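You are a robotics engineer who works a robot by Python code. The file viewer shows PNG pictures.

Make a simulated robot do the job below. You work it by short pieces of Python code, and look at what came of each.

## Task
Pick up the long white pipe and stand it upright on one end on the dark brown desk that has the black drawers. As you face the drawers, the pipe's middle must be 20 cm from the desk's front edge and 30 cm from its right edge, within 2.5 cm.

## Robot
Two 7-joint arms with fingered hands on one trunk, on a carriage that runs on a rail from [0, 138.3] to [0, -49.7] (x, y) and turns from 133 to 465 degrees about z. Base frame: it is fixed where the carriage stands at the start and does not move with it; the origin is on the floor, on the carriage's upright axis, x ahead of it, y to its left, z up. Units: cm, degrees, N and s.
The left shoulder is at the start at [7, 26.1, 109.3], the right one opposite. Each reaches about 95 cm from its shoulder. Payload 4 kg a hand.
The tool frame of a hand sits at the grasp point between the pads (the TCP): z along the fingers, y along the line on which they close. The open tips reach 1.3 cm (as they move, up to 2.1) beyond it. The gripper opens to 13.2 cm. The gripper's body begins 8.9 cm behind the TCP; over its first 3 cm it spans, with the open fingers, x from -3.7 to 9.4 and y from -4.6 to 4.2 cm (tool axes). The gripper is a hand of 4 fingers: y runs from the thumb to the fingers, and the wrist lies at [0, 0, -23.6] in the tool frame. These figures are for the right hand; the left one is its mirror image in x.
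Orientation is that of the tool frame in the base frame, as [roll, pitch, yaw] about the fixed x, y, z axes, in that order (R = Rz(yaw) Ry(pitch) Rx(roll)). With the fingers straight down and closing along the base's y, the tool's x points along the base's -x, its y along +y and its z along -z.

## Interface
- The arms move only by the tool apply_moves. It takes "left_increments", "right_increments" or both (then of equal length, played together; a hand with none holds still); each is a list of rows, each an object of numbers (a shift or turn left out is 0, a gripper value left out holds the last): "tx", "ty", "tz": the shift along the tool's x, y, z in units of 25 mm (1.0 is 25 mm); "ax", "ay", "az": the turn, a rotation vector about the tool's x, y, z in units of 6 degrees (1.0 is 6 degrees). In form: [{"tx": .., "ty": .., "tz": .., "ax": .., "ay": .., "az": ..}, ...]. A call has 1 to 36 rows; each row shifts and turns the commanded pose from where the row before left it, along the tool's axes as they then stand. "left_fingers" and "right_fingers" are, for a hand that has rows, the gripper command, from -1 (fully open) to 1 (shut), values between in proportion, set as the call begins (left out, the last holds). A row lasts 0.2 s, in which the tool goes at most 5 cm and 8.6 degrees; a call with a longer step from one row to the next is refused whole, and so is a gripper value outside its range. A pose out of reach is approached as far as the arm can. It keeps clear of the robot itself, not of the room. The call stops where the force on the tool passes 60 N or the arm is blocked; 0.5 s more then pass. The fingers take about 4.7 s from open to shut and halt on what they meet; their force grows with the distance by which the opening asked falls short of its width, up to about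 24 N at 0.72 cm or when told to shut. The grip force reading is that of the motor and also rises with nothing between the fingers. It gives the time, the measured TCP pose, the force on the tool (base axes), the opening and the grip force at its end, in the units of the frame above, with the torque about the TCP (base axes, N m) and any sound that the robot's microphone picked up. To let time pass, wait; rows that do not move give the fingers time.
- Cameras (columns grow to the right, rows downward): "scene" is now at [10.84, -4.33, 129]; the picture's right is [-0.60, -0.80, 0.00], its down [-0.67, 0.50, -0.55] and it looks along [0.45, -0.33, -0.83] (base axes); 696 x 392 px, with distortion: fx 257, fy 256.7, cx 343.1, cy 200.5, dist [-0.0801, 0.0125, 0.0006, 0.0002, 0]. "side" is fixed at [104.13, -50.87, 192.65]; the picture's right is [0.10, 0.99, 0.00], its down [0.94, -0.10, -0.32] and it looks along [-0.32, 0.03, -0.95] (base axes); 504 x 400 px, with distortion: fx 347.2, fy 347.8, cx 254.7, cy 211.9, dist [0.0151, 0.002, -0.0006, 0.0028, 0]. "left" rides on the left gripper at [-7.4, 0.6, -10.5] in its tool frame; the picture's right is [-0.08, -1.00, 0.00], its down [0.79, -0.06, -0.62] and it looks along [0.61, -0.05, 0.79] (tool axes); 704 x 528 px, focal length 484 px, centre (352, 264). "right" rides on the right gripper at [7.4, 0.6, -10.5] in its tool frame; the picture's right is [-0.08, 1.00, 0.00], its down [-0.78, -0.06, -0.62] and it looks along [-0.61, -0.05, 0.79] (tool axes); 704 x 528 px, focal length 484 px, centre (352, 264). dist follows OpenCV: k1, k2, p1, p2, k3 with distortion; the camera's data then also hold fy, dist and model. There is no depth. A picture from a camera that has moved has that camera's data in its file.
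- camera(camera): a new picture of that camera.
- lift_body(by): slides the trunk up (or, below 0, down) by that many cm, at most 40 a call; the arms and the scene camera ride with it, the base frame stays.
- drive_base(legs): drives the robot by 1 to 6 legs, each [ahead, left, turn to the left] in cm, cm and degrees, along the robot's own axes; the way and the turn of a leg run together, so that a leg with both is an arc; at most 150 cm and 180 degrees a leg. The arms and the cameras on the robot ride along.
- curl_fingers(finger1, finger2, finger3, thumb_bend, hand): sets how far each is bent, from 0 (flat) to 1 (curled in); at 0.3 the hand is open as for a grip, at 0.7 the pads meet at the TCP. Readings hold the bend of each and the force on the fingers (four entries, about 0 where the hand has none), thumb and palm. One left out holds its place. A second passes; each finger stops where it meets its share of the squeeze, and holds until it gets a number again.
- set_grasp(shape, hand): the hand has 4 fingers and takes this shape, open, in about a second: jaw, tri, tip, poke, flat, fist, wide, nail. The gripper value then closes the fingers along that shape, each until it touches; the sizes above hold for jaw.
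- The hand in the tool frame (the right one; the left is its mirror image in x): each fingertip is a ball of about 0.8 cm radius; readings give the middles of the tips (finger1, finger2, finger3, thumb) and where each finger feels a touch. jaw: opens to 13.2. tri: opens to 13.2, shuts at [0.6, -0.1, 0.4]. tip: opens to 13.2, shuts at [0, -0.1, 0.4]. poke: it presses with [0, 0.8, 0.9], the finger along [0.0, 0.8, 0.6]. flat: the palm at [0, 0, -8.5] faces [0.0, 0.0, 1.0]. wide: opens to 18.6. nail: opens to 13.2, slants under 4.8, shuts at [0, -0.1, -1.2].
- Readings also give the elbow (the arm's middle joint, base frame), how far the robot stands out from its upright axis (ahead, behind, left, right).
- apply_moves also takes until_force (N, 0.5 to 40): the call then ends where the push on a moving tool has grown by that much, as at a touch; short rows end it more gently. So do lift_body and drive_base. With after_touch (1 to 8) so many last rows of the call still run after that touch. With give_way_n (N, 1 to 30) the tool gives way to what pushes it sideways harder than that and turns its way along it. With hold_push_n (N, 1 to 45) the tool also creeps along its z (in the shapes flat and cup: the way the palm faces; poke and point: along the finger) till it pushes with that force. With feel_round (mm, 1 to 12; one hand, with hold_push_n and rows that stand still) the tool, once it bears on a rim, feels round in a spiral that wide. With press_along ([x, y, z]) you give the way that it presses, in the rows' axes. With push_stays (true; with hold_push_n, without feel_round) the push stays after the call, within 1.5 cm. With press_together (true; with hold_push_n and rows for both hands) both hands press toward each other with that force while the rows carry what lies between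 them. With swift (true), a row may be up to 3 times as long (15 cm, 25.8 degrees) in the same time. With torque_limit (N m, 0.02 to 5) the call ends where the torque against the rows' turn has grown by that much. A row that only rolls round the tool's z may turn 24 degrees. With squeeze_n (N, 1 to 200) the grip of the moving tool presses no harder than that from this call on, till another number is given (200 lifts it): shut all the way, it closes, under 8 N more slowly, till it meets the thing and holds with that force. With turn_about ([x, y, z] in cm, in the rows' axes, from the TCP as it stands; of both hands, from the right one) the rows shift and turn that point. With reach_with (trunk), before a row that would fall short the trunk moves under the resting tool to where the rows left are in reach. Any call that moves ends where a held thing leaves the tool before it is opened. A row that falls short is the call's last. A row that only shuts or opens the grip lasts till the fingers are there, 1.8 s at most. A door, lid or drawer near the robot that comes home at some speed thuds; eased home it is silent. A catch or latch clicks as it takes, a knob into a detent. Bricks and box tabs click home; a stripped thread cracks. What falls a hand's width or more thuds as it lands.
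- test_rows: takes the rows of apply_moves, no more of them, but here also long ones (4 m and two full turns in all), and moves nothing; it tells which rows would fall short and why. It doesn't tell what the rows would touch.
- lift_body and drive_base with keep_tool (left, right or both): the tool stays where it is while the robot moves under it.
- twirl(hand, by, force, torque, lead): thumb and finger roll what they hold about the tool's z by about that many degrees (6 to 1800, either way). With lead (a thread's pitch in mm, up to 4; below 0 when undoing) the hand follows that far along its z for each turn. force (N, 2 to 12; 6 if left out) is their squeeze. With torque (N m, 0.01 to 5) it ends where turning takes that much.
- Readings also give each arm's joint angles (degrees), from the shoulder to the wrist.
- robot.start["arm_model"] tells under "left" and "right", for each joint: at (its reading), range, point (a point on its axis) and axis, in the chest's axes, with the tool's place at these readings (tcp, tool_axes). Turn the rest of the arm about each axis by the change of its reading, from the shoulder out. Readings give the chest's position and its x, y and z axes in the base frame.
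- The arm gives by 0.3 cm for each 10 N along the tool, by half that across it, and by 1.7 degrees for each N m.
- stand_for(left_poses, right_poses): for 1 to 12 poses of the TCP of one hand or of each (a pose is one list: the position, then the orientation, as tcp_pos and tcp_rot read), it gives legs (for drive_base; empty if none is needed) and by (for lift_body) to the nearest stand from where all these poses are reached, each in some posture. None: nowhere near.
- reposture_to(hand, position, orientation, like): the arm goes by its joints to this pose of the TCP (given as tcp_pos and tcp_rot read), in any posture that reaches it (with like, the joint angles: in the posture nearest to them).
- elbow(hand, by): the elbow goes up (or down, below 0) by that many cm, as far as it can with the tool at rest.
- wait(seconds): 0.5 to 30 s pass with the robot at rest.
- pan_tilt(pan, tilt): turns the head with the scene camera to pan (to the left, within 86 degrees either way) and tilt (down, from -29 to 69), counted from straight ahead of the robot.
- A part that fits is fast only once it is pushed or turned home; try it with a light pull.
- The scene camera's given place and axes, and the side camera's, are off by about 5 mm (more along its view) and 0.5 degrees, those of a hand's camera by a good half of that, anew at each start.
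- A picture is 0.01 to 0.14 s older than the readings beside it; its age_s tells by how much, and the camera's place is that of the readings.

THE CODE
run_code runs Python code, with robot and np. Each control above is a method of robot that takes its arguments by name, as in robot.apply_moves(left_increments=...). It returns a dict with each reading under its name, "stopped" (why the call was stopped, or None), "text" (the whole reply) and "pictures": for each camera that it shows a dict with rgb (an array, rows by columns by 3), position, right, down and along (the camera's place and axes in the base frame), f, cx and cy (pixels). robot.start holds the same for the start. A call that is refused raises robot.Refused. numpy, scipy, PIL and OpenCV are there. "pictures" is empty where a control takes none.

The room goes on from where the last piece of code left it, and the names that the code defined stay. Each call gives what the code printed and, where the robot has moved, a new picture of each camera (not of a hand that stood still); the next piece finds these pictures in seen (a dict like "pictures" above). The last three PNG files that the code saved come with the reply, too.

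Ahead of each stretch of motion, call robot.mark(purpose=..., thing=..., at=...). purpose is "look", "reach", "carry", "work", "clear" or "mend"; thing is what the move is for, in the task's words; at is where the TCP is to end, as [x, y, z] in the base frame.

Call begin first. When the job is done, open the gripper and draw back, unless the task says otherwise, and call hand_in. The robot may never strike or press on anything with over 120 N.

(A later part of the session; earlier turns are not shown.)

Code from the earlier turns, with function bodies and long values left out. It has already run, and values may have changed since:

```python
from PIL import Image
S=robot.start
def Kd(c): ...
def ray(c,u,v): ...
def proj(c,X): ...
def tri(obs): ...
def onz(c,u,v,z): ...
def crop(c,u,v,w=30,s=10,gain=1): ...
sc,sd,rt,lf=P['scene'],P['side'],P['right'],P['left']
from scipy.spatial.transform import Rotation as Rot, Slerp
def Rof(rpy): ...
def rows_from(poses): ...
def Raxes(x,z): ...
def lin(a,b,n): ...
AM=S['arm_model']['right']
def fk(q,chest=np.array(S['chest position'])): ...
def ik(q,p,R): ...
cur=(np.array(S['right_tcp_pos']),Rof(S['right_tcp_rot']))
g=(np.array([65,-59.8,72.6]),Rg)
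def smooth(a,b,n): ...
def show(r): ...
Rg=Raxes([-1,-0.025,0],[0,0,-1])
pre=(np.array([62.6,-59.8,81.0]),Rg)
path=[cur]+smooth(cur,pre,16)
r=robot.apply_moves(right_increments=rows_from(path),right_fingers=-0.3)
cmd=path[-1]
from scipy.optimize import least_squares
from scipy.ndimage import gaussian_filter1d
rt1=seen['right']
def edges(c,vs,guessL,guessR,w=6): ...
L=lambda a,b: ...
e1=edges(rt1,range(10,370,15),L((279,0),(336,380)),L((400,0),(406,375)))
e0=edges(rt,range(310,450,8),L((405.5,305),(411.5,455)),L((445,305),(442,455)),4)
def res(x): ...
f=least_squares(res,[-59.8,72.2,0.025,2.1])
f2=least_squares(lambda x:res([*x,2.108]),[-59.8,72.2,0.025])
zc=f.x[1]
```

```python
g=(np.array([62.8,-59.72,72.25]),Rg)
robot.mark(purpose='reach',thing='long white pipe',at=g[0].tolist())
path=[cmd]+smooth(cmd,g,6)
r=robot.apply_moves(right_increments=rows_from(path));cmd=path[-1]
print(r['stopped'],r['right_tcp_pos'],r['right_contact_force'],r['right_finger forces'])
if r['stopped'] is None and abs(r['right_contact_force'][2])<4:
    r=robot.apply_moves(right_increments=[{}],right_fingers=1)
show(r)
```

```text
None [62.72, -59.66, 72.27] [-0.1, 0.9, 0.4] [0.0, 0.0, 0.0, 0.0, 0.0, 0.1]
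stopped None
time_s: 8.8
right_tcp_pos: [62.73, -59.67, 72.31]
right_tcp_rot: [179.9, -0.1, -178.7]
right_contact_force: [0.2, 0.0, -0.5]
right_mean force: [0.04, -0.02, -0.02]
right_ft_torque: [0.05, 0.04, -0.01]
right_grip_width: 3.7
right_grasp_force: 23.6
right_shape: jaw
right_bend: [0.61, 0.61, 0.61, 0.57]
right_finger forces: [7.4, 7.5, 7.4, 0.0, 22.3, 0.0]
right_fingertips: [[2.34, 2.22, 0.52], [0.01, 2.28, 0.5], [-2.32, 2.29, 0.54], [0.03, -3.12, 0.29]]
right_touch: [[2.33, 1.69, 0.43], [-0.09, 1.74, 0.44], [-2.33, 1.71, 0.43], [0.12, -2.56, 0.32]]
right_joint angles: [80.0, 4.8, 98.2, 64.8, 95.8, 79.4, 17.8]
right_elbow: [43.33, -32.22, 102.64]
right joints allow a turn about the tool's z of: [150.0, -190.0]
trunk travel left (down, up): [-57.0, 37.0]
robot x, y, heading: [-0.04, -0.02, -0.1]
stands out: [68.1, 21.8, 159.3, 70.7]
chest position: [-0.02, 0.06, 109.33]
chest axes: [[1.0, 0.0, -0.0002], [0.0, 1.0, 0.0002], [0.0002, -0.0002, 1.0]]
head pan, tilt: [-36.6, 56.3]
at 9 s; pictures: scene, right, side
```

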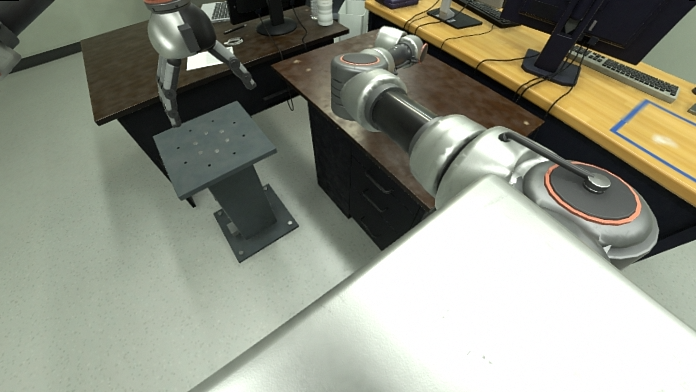

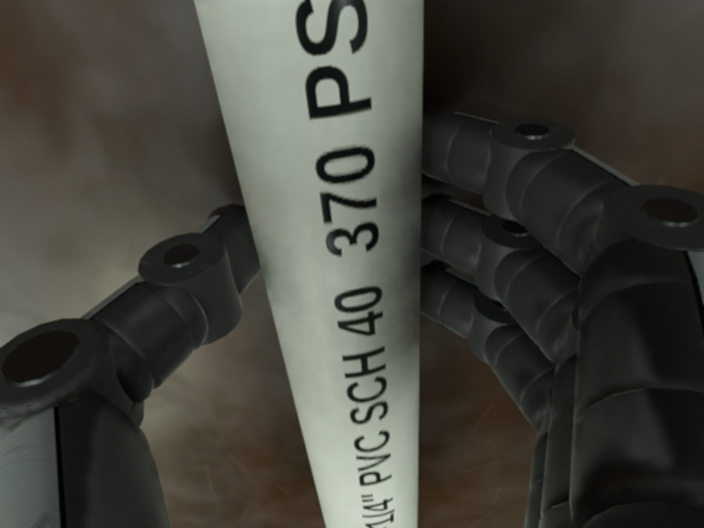

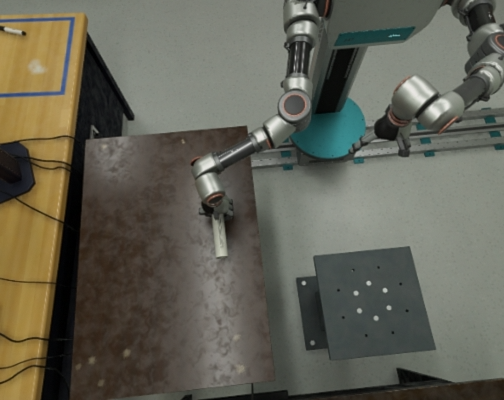

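```python
rt2=seen['right'];r2=r
def pose(r): return (np.array(r['right_tcp_pos']),Rof(r['right_tcp_rot']))
def fit_tool(c,E,ps,rad=None):
    def res(x):
        p=ps[0]+ps[1].apply([0,x[0],x[1]]);d=ps[1].apply([1,x[2],x[3]]);d/=np.linalg.norm(d);o_=[]
        for u,v in E:
            o,rr=ray(c,u,v);n=np.cross(rr,d);n/=np.linalg.norm(n)
            o_.append(abs(n@(p-o))-rad)
        return o_
    f=least_squares(res,[0,0.2,0,0],loss='soft_l1',f_scale=0.02)
    return f.x[:2],np.degrees(f.x[2:]),np.std(f.fun)
e2=edges(rt2,range(6,522,12),L((194,0),(326,527)),L((424,0),(419,527)))
print(fit_tool(rt2,e2,pose(r2),2.11),fit_tool(rt2,e2,pose(r2),2.16))
def ss(t): t=np.clip(t,0,1);return (1-np.cos(np.pi*t))/2
def carry(phi,n=30):
    Rp=Raxes([0,0,1],[np.cos(np.radians(phi)),np.sin(np.radians(phi)),0])
    end=np.array([55.55,-65.5,89.5])-Rp.apply([0,-0.4,0.25])
    sl=Slerp([0,1],Rot.concatenate([cmd[1],Rp]));path=[cmd]
    for t in np.linspace(0,1,n+1)[1:]:
        s=ss((t-0.1)/0.9);p=cmd[0]+(end-cmd[0])*s
        p[2]=cmd[0][2]+(end[2]+2-cmd[0][2])*ss(t/0.6)-2*ss((t-0.65)/0.35)
        path.append((p,sl(min(1,s))))
    return path
for phi in (-90,-100,-110):
    path=carry(phi);Rp=path[-1][1]
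    dn=(path[-1][0]-[0,0,3],Rp);bk=(dn[0]-Rp.apply([0,0,10]),Rp)
    print(phi,robot.test_rows(right_increments=rows_from(path+[dn,bk]))['text'])
    print(np.array([(p+R.apply([-16.6,0,0]))[2]-2.1*np.sqrt(max(0,1-R.apply([1,0,0])[2]**2))-70.1 for p,R in path]))
    q=r['right_joint angles']
    for i,(p,R) in enumerate(path+[dn,bk]):
        q=ik(q,p,R)
        if i in(10,15,20,25,30,32):print('  ',i,q,fk(q)[2][3],fk(q)[2][5])
print('pedestal',tri([(sd,313.5,256),(sc,276,149)]),tri([(sd,410,246.5),(sc,180,196.5)]))
```

```text
(array([-0.35, -0.34]), array([-0.07, -0.34]), np.float64(0.00895126635553838)) (array([-0.37, -0.1 ]), array([-0.07, -0.34]), np.float64(0.009163646929700344))
-90 every row is in reach
right fingertips at the last pose, as now bent (base frame): [[53.0, -55.7, 88.8], [53.0, -55.7, 86.5], [52.9, -55.7, 84.2], [58.3, -55.5, 86.5]]
[0.05 0.2  0.63 1.34 2.23 3.21 4.24 5.28 6.28 7.19 7.98 8.61 9.05 9.28 9.3  9.1  8.7  8.1  7.33 6.54 5.89 5.31 4.79 4.33 3.94 3.59 3.31 3.09 2.93
 2.83 2.8 ]
   10 [85.64 -0.6  85.58 68.38 82.21 85.12 10.59] [ 44.16 -28.77 106.74] [ 65.51 -55.73 106.34]
   15 [82.61 -8.48 73.59 72.76 68.36 80.03 -3.5 ] [ 44.06 -23.51 105.41] [ 67.13 -48.81 108.33]
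   20 [ 70.51 -18.33  66.48  86.15  60.56  59.52 -18.86] [ 41.57 -17.04  98.41] [ 63.89 -42.98 101.12]
   25 [ 58.05 -23.48  64.23  97.46  58.56  37.12 -27.34] [ 37.63 -13.77  91.81] [ 57.96 -41.4   92.9 ]
   30 [ 52.84 -24.26  63.89 100.81  58.09  28.21 -28.99] [ 35.79 -13.29  89.22] [ 55.15 -41.62  89.5 ]
   32 [ 44.33 -33.78  53.93 101.76  50.23  39.54 -19.2 ] [30.91 -7.42 87.46] [ 55.15 -31.62  86.5 ]
-100 every row is in reach
right fingertips at the last pose, as now bent (base frame): [[54.7, -55.3, 88.8], [54.7, -55.3, 86.5], [54.6, -55.3, 84.2], [59.9, -56.1, 86.5]]
[0.05 0.2  0.63 1.34 2.23 3.2  4.21 5.22 6.19 7.08 7.84 8.45 8.88 9.11 9.13 8.94 8.56 7.98 7.23 6.47 5.84 5.28 4.77 4.32 3.93 3.59 3.31 3.09 2.93
 2.83 2.8 ]
   10 [85.9   0.68 85.72 66.09 81.56 86.63 12.59] [ 44.1  -29.6  106.91] [ 65.9  -56.2  106.37]
   15 [83.76 -5.1  73.67 66.14 66.35 85.29  1.23] [ 44.21 -25.71 106.14] [ 68.5  -49.89 108.49]
   20 [ 72.67 -13.89  65.91  76.28  55.32  69.74 -11.98] [ 42.52 -19.86  99.58] [ 66.69 -44.14 101.38]
   25 [ 60.31 -19.18  61.98  86.36  49.34  51.78 -18.04] [ 39.05 -16.4   92.73] [ 61.8  -42.02  93.03]
   30 [ 54.84 -20.17  60.55  89.52  47.24  44.82 -18.59] [ 37.21 -15.74  89.91] [ 59.3  -41.91  89.5 ]
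   32 [ 50.51 -28.09  54.52  86.39  42.06  56.34 -11.68] [ 34.41 -10.74  89.07] [ 61.04 -32.06  86.5 ]
-110 every row is in reach
right fingertips at the last pose, as now bent (base frame): [[56.4, -55.4, 88.9], [56.4, -55.4, 86.6], [56.3, -55.4, 84.3], [61.5, -57.0, 86.6]]
[0.05 0.2  0.63 1.34 2.23 3.18 4.18 5.17 6.12 6.98 7.73 8.32 8.74 8.96 8.99 8.81 8.44 7.88 7.15 6.41 5.79 5.25 4.75 4.31 3.93 3.59 3.31 3.09 2.93
 2.83 2.8 ]
   10 [86.16  1.99 85.9  63.81 81.04 88.11 14.57] [ 44.02 -30.45 107.07] [ 66.25 -56.69 106.39]
   15 [84.97 -1.31 73.92 58.9  65.07 90.63  6.06] [ 44.21 -28.19 106.93] [ 69.75 -51.1  108.63]
   20 [75.16 -8.57 65.86 65.14 51.97 80.23 -5.84] [ 43.31 -23.3  101.03] [ 69.29 -45.66 101.6 ]
   25 [ 63.62 -13.87  61.56  73.85  43.78  66.09 -11.6 ] [ 40.62 -19.77  94.3 ] [ 65.48 -43.26  93.14]
   30 [ 58.5  -15.13  60.04  76.75  40.93  60.44 -12.22] [ 39.05 -18.93  91.51] [ 63.34 -42.92  89.5 ]
   32 [ 57.19 -20.17  55.95  68.07  38.12  73.52  -6.18] [ 38.06 -15.62  91.37] [ 66.76 -33.53  86.5 ]
pedestal (array([ 79.85, -25.37,  61.43]), [0.5, 0.5]) (array([79.78, 11.05, 62.08]), [0.09, 0.09])
at 9 s; pictures: scene, side
```

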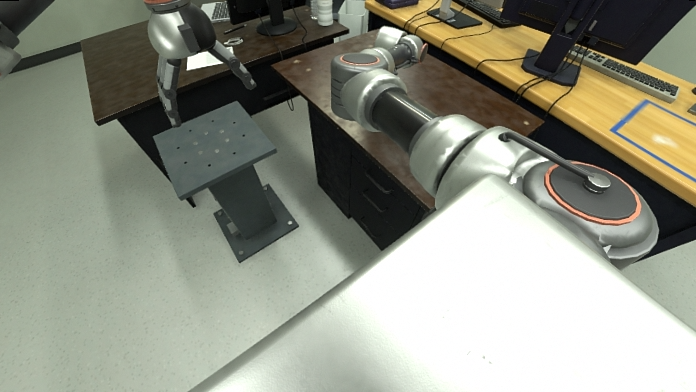

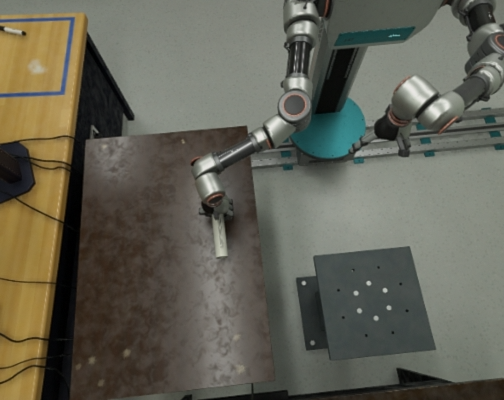

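```python
path=carry(-105,28)
robot.mark(purpose='carry',thing='long white pipe',at=(path[-1][0]-[0,0,2.9]).tolist())
r=robot.apply_moves(right_increments=rows_from(path));cmd=path[-1]
print(cmd[0],cmd[1].as_matrix());print(pose(r)[1].as_matrix().round(4).tolist())
show(r)
```

```text
[ 55.23 -65.15  89.5 ] [[ 0.   -0.97 -0.26]
 [ 0.    0.26 -0.97]
 [ 1.    0.    0.  ]]
[[0.0035, -0.9641, -0.2656], [-0.0, 0.2656, -0.9641], [1.0, 0.0034, 0.0009]]
stopped None
time_s: 14.7
right_tcp_pos: [55.26, -64.97, 89.75]
right_tcp_rot: [75.4, -89.8, -0.8]
right_contact_force: [0.0, -1.0, -2.3]
right_ft_torque: [0.0, 0.02, 0.02]
right_grip_width: 3.66
right_grasp_force: 24.4
right_shape: jaw
right_bend: [0.61, 0.61, 0.61, 0.57]
right_finger forces: [7.4, 7.4, 7.4, 0.1, 22.3, 0.0]
right_fingertips: [[2.34, 2.22, 0.52], [0.01, 2.28, 0.5], [-2.32, 2.29, 0.54], [0.03, -3.12, 0.29]]
right_touch: [[2.28, 1.73, 0.43], [0.0, 1.72, 0.4], [-2.27, 1.68, 0.39], [0.0, -2.46, 0.31]]
right_joint angles: [56.7, -18.1, 60.0, 83.6, 43.4, 53.0, -15.3]
right_elbow: [38.1, -17.15, 90.85]
right joints allow a turn about the tool's z of: [200.0, -210.0]
trunk travel left (down, up): [-57.0, 37.0]
robot x, y, heading: [-0.04, -0.02, -0.1]
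stands out: [68.1, 21.9, 159.3, 70.7]
chest position: [-0.02, 0.06, 109.33]
chest axes: [[1.0, 0.0, -0.0002], [0.0, 1.0, 0.0002], [0.0002, -0.0002, 1.0]]
head pan, tilt: [-36.6, 56.3]
at 15 s; pictures: scene, right, side
```

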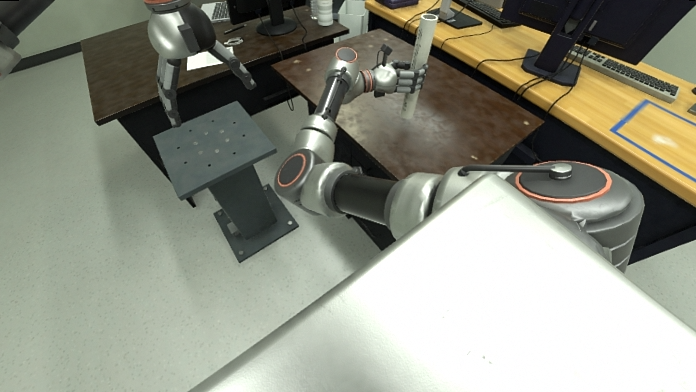

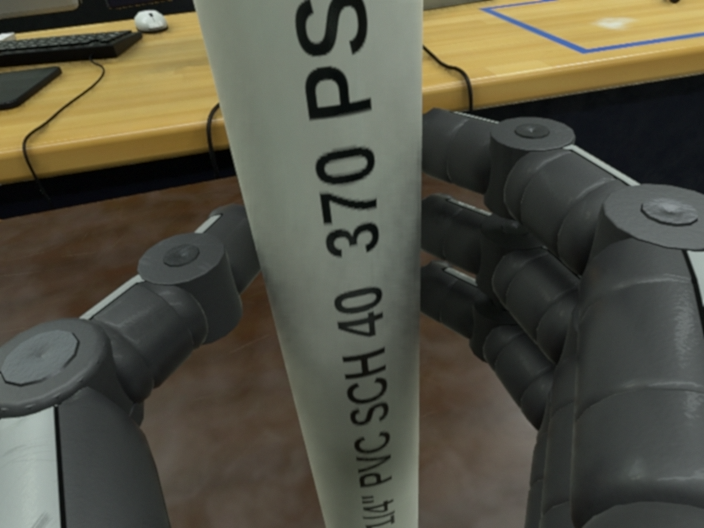

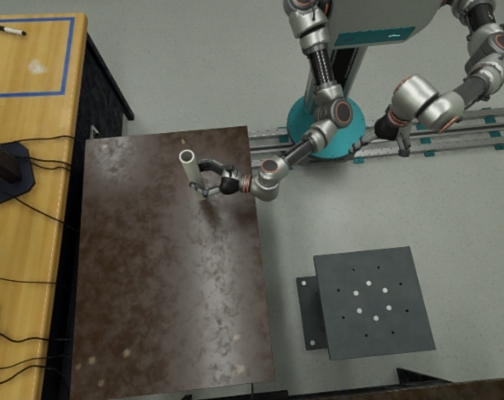

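```python
rt3,sc3,sd3=seen['right'],seen['scene'],seen['side'];r3=r
e3=edges(rt3,range(170,522,8),L((194,0),(326,527)),L((423,0),(419,527)),4)
print(fit_tool(rt3,e3,pose(r3),2.16))
e2b=edges(rt2,range(170,522,8),L((194,0),(326,527)),L((423,0),(419,527)),4)
print(fit_tool(rt2,e2b,pose(r2),2.16))
p,R=pose(r3)
top=p+R.apply([14.05,-0.4,0.1]);bot=p+R.apply([-16.45,-0.4,0.1]);print(top,bot)
from PIL import ImageDraw
def overlay(c,u,v,w,s,cs):
    im=crop(c,u,v,w,s);d=ImageDraw.Draw(im)
    for C in cs:
        a=np.linspace(0,2*np.pi,24);X=C+2.12*np.c_[np.cos(a),np.sin(a),0*a]
        for x,y in (proj(c,X)-[u-w,v-w])*s: d.ellipse([x-1.5,y-1.5,x+1.5,y+1.5],fill='red')
    return im
W=Image.new('RGB',(1800,900));W.paste(overlay(sc3,418,68,64,7,[top,bot]),(0,0));W.paste(overlay(sd3,196,175,37,12,[top,bot]),(900,0));W.save('a.png')
print('scene back corner',onz(sc3,543.5,121,70.1))
```

```text
(array([-0.33,  0.03]), array([ 0.03, -0.04]), np.float64(0.02381558379790196))
(array([-0.38, -0.08]), array([-0.09, -0.25]), np.float64(0.01067847082314918))
[ 55.67 -65.17 103.8 ] [ 55.56 -65.17  73.3 ]
scene back corner [  26.51 -109.07   70.1 ]
at 15 s; pictures: a.png
```

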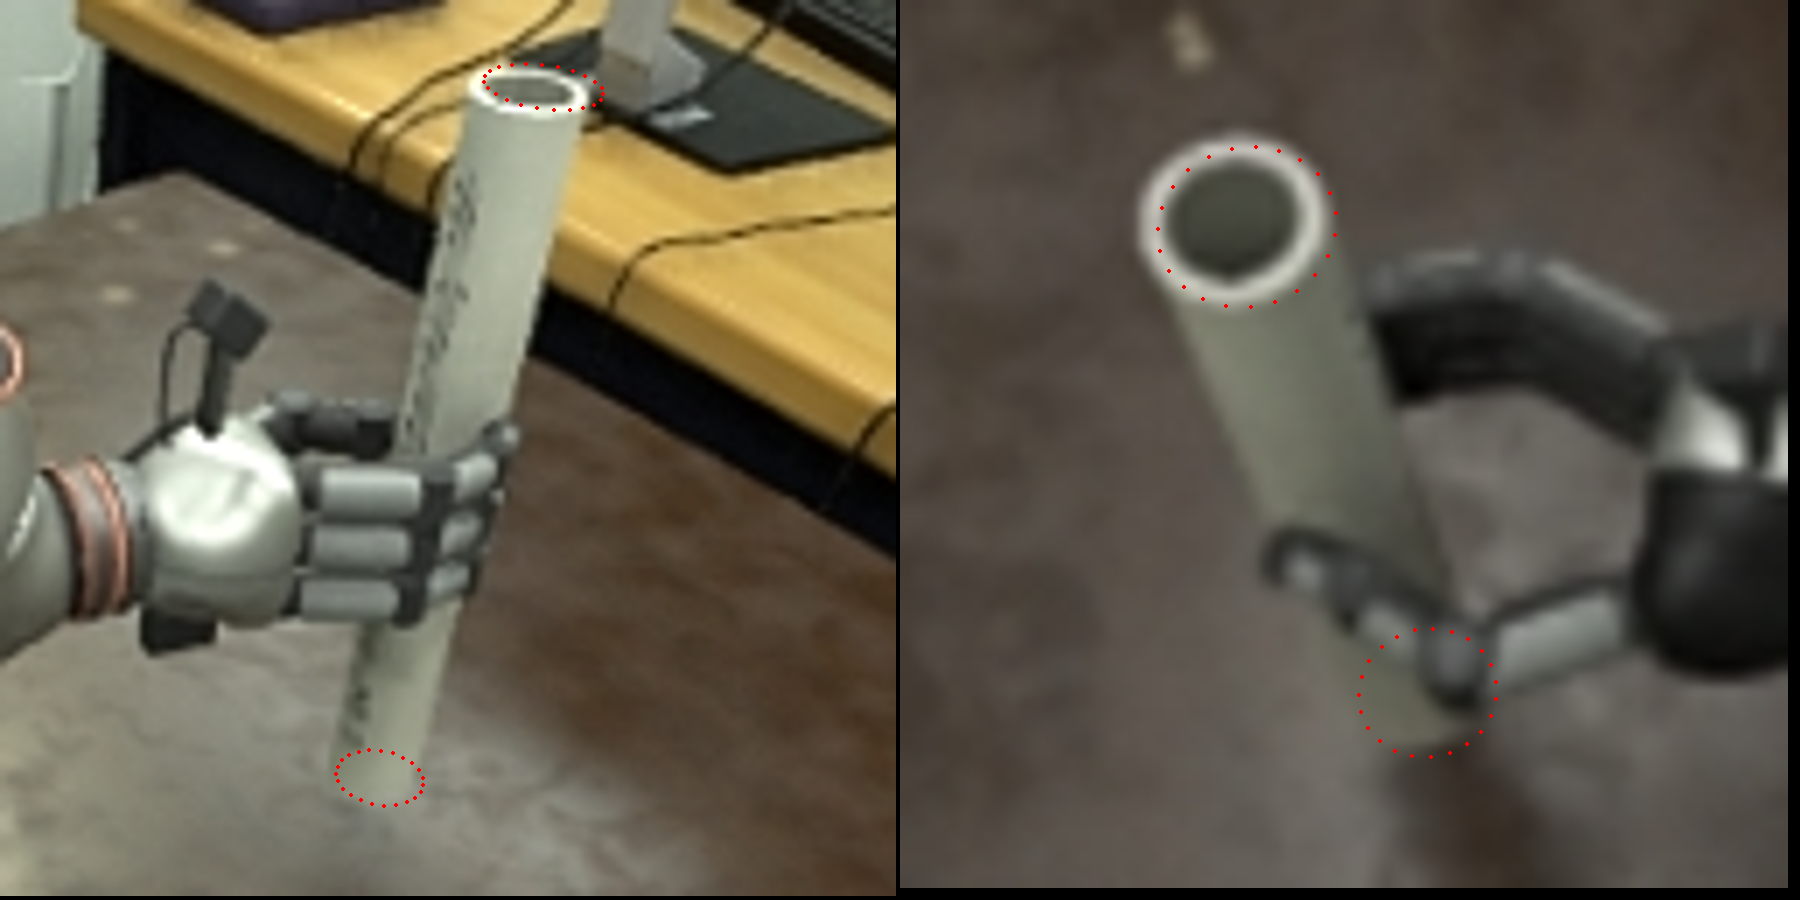

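```python
path=[cmd]
for dz,dy in [(0.4,0.1),(0.5,0.1),(0.5,0.1),(0.5,0.08),(0.35,0),(0.25,0)]+[(0.12,0)]*16:
    path.append((path[-1][0]-[0,dy,dz],cmd[1]))
robot.mark(purpose='carry',thing='long white pipe',at=[55.25,-65.45,86.5])
r=robot.apply_moves(right_increments=rows_from(path),until_force=3)
show(r);print(pose(r)[1].as_matrix().round(4).tolist())
```

```text
stopped stopped in row 16 (right hand): the force on the tool changed by as much as was asked; the commanded pose now lies on the row's line, as far along as the tool got
time_s: 18.5
right_tcp_pos: [55.34, -65.41, 86.18]
right_tcp_rot: [-43.8, -89.9, 118.6]
right_contact_force: [-0.1, -0.2, 0.4]
right_ft_torque: [-0.01, -0.02, -0.02]
right_grip_width: 3.66
right_grasp_force: 24.1
right_shape: jaw
right_bend: [0.61, 0.61, 0.61, 0.57]
right_finger forces: [7.6, 7.5, 7.4, 0.0, 22.5, 0.0]
right_fingertips: [[2.34, 2.22, 0.52], [0.01, 2.28, 0.5], [-2.25, 2.18, 0.53], [0.03, -3.12, 0.29]]
right_touch: [[2.25, 1.73, 0.36], [0.0, 1.78, 0.42], [-2.34, 1.78, 0.4], [0.01, -2.47, 0.32]]
right_joint angles: [54.1, -16.3, 59.9, 79.7, 44.0, 54.8, -11.2]
right_elbow: [37.56, -18.03, 89.37]
right joints allow a turn about the tool's z of: [190.0, -210.0]
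trunk travel left (down, up): [-57.1, 36.9]
robot x, y, heading: [-0.04, -0.02, -0.1]
stands out: [68.1, 21.8, 159.3, 70.7]
chest position: [-0.06, 0.09, 109.33]
chest axes: [[1.0, 0.0, 0.0002], [0.0, 1.0, -0.0001], [-0.0002, 0.0001, 1.0]]
head pan, tilt: [-36.6, 56.3]
stopped in row 16 (right hand): the force on the tool changed by as much as was asked; the commanded pose now lies on the row's line, as far along as the tool got
[[-0.0008, -0.965, -0.2622], [0.0015, 0.2622, -0.965], [1.0, -0.0012, 0.0013]]
at 19 s; pictures: scene, right, side
```

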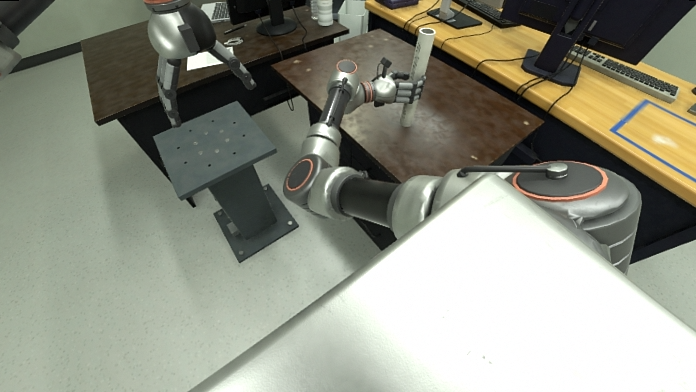

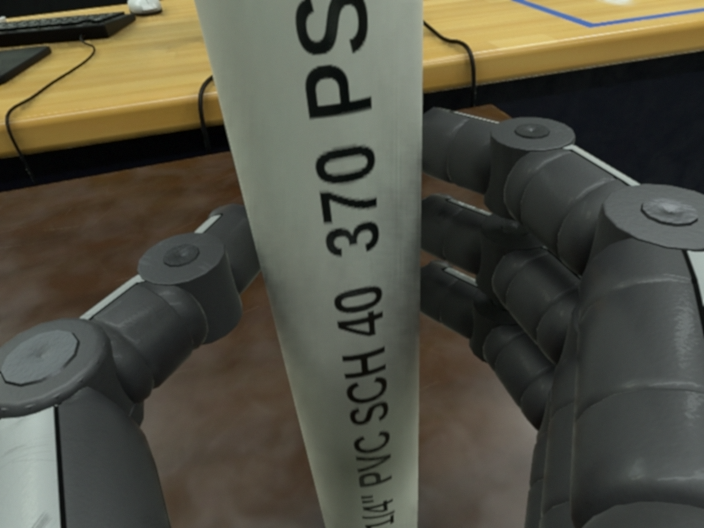

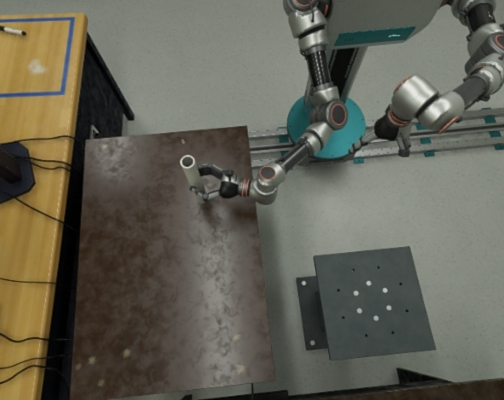

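```python
cmd=pose(r);bk=(cmd[0]-cmd[1].apply([0,0,13])+[0,0,2],cmd[1])
back=rows_from([cmd]+smooth(cmd,bk,9))
t=robot.test_rows(right_increments=back)['text'];print(t)
robot.mark(purpose='clear',thing='long white pipe',at=bk[0].tolist())
r=robot.apply_moves(right_increments=[{}],right_fingers=-0.25)
print(r['stopped'],r['right_grip_width'],r['right_finger forces'],r['right_fingertips'])
if t.startswith('every row') and r['right_grip_width']>6.5 and max(r['right_finger forces'])<0.4:
    r=robot.apply_moves(right_increments=back,right_fingers=-1)
show(r)
```

```text
every row is in reach
right fingertips at the last pose, as now bent (base frame): [[56.3, -52.8, 90.4], [56.3, -52.8, 88.1], [56.3, -52.8, 85.8], [61.5, -54.0, 88.1]]
None 8.06 [0.1, 0.0, 0.1, 0.1, 0.1, 0.0] [[2.34, 4.95, 0.48], [0.0, 4.9, 0.57], [-2.34, 4.9, 0.62], [0.02, -5.05, 0.4]]
stopped None
time_s: 23.8
right_tcp_pos: [58.62, -52.83, 88.33]
right_tcp_rot: [168.6, -89.9, -93.7]
right_contact_force: [0.5, -1.0, -0.8]
right_ft_torque: [-0.02, 0.01, 0.0]
right_grip_width: 13.17
right_grasp_force: 0.0
right_shape: jaw
right_bend: [0.3, 0.3, 0.3, 0.22]
right_finger forces: [0.0, 0.1, 0.0, 0.0, 0.0, 0.1]
right_fingertips: [[2.29, 7.39, 0.47], [-0.06, 7.33, 0.51], [-2.34, 7.47, 0.51], [0.04, -7.64, 0.4]]
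right_joint angles: [37.1, -6.4, 13.3, 82.5, 74.9, 91.2, -27.3]
right_elbow: [32.35, -22.68, 81.59]
right joints allow a turn about the tool's z of: [200.0, -150.0]
trunk travel left (down, up): [-57.1, 36.9]
robot x, y, heading: [-0.04, -0.02, -0.1]
stands out: [70.3, 21.8, 159.3, 70.7]
chest position: [-0.04, 0.09, 109.31]
chest axes: [[1.0, 0.0, -0.0001], [0.0, 1.0, -0.0001], [0.0001, 0.0001, 1.0]]
head pan, tilt: [-36.6, 56.3]
at 24 s; pictures: scene, right, side
```

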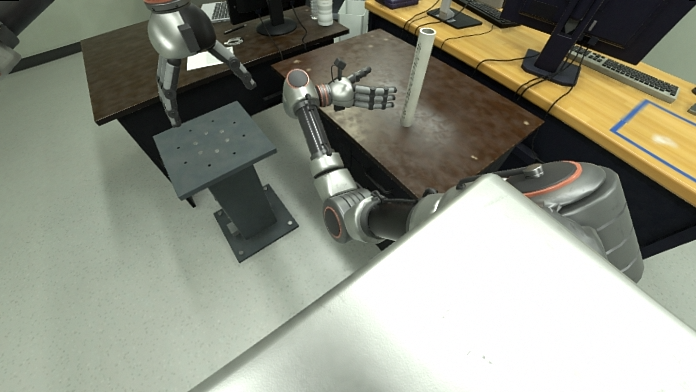

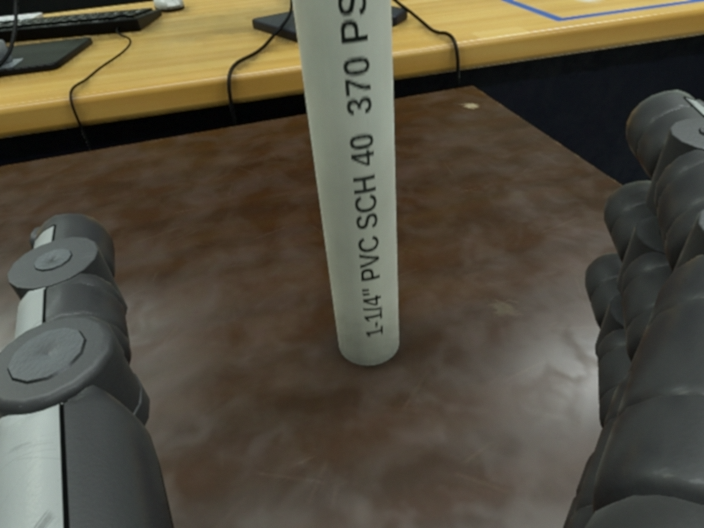

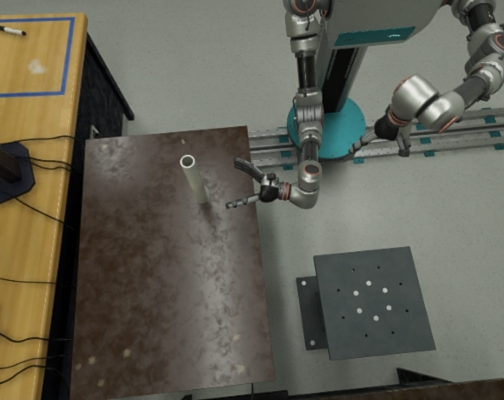

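```python
rt4,sc4,sd4=seen['right'],seen['scene'],seen['side']
z=70.0
for nm,c,b,cn in [('side',sd4,(202.2,199.5),(246.5,125.2)),('scene',sc4,(407,123.3),(429.8,208.8))]:
    B=onz(c,*b,z);C=onz(c,*cn,z);print(nm,B,C,'from right',round(B[0]-C[0],1),'from front',round(C[1]-B[1],1))
B=(onz(rt4,338,345,z)+onz(rt4,400,342,z))/2;print('hand',B,'right edge',onz(rt4,476,87.5,z),onz(rt4,620,183,z))
cs=[np.array([55.6,-65.6,70.0]),np.array([55.6,-65.6,100.3])]
W=Image.new('RGB',(1800,900));W.paste(overlay(sc4,418,76,64,7,cs),(0,0));W.paste(overlay(sd4,196,180,37,12,cs),(900,0));W.save('a.png')
```

```text
side [ 55.73 -65.94  70.  ] [ 25.27 -46.3   70.  ] from right 30.5 from front 19.6
scene [ 55.22 -65.14  70.  ] [ 26.16 -45.1   70.  ] from right 29.1 from front 20.0
hand [ 55.41 -65.45  70.  ] right edge [  25.11 -109.91   70.  ] [ 25.23 -77.88  70.  ]
at 24 s; pictures: a.png
```

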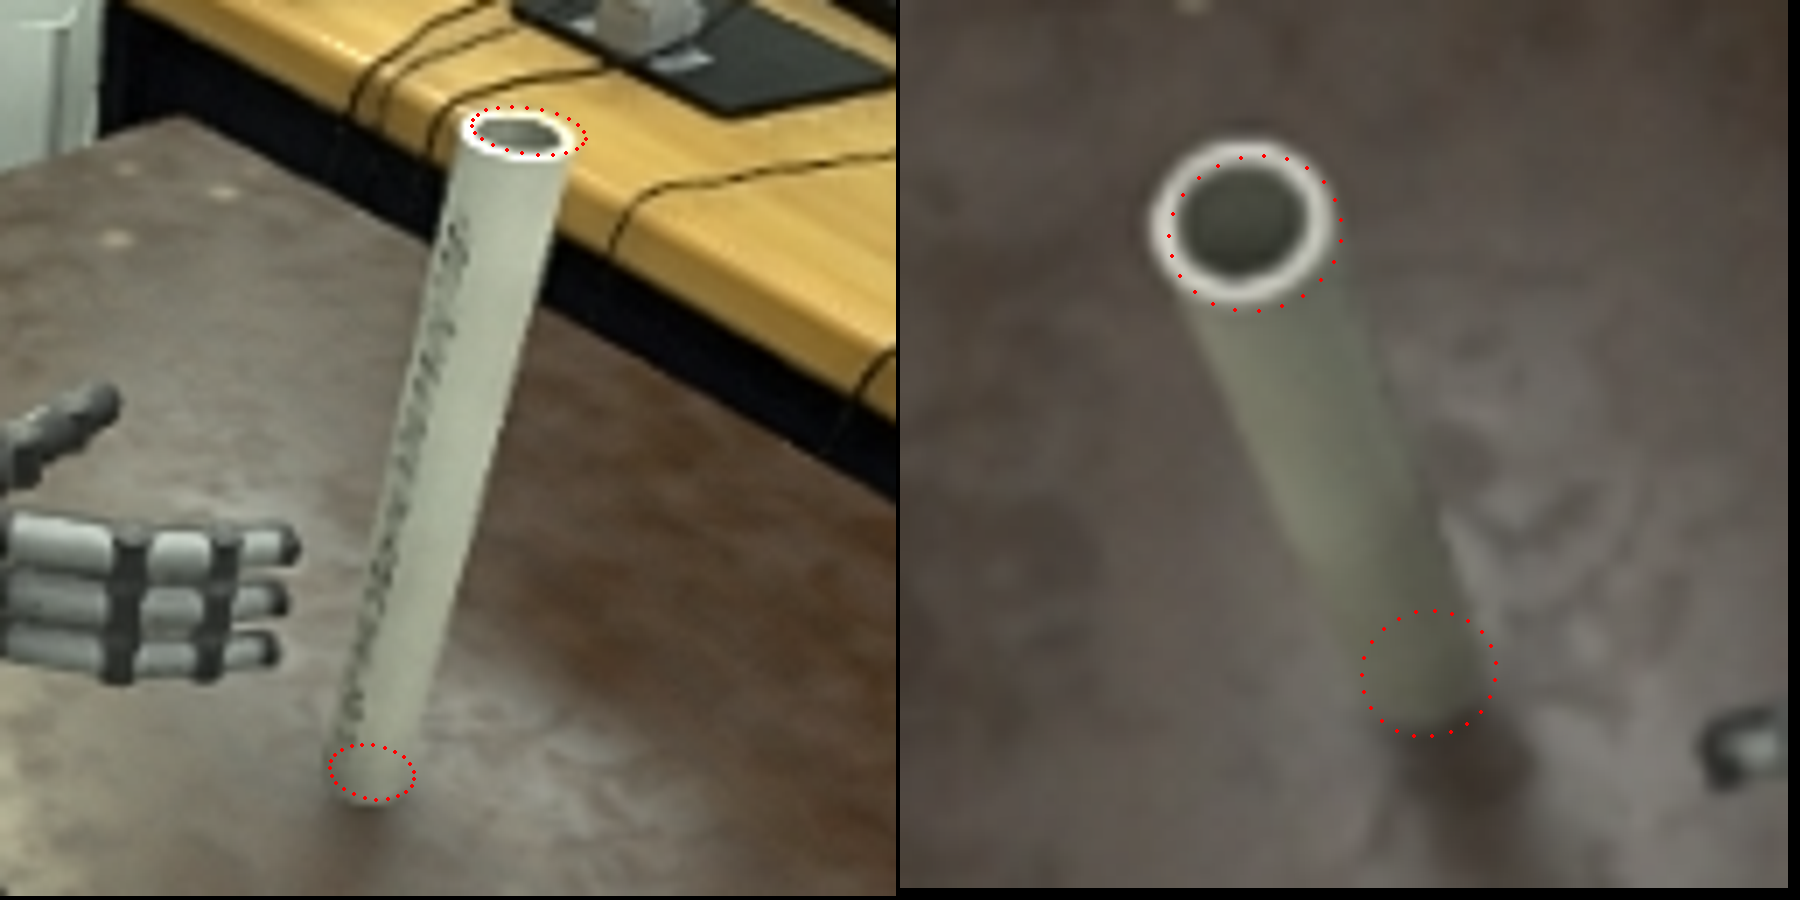

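Request:
hand_in()

```text
Handed in.
```

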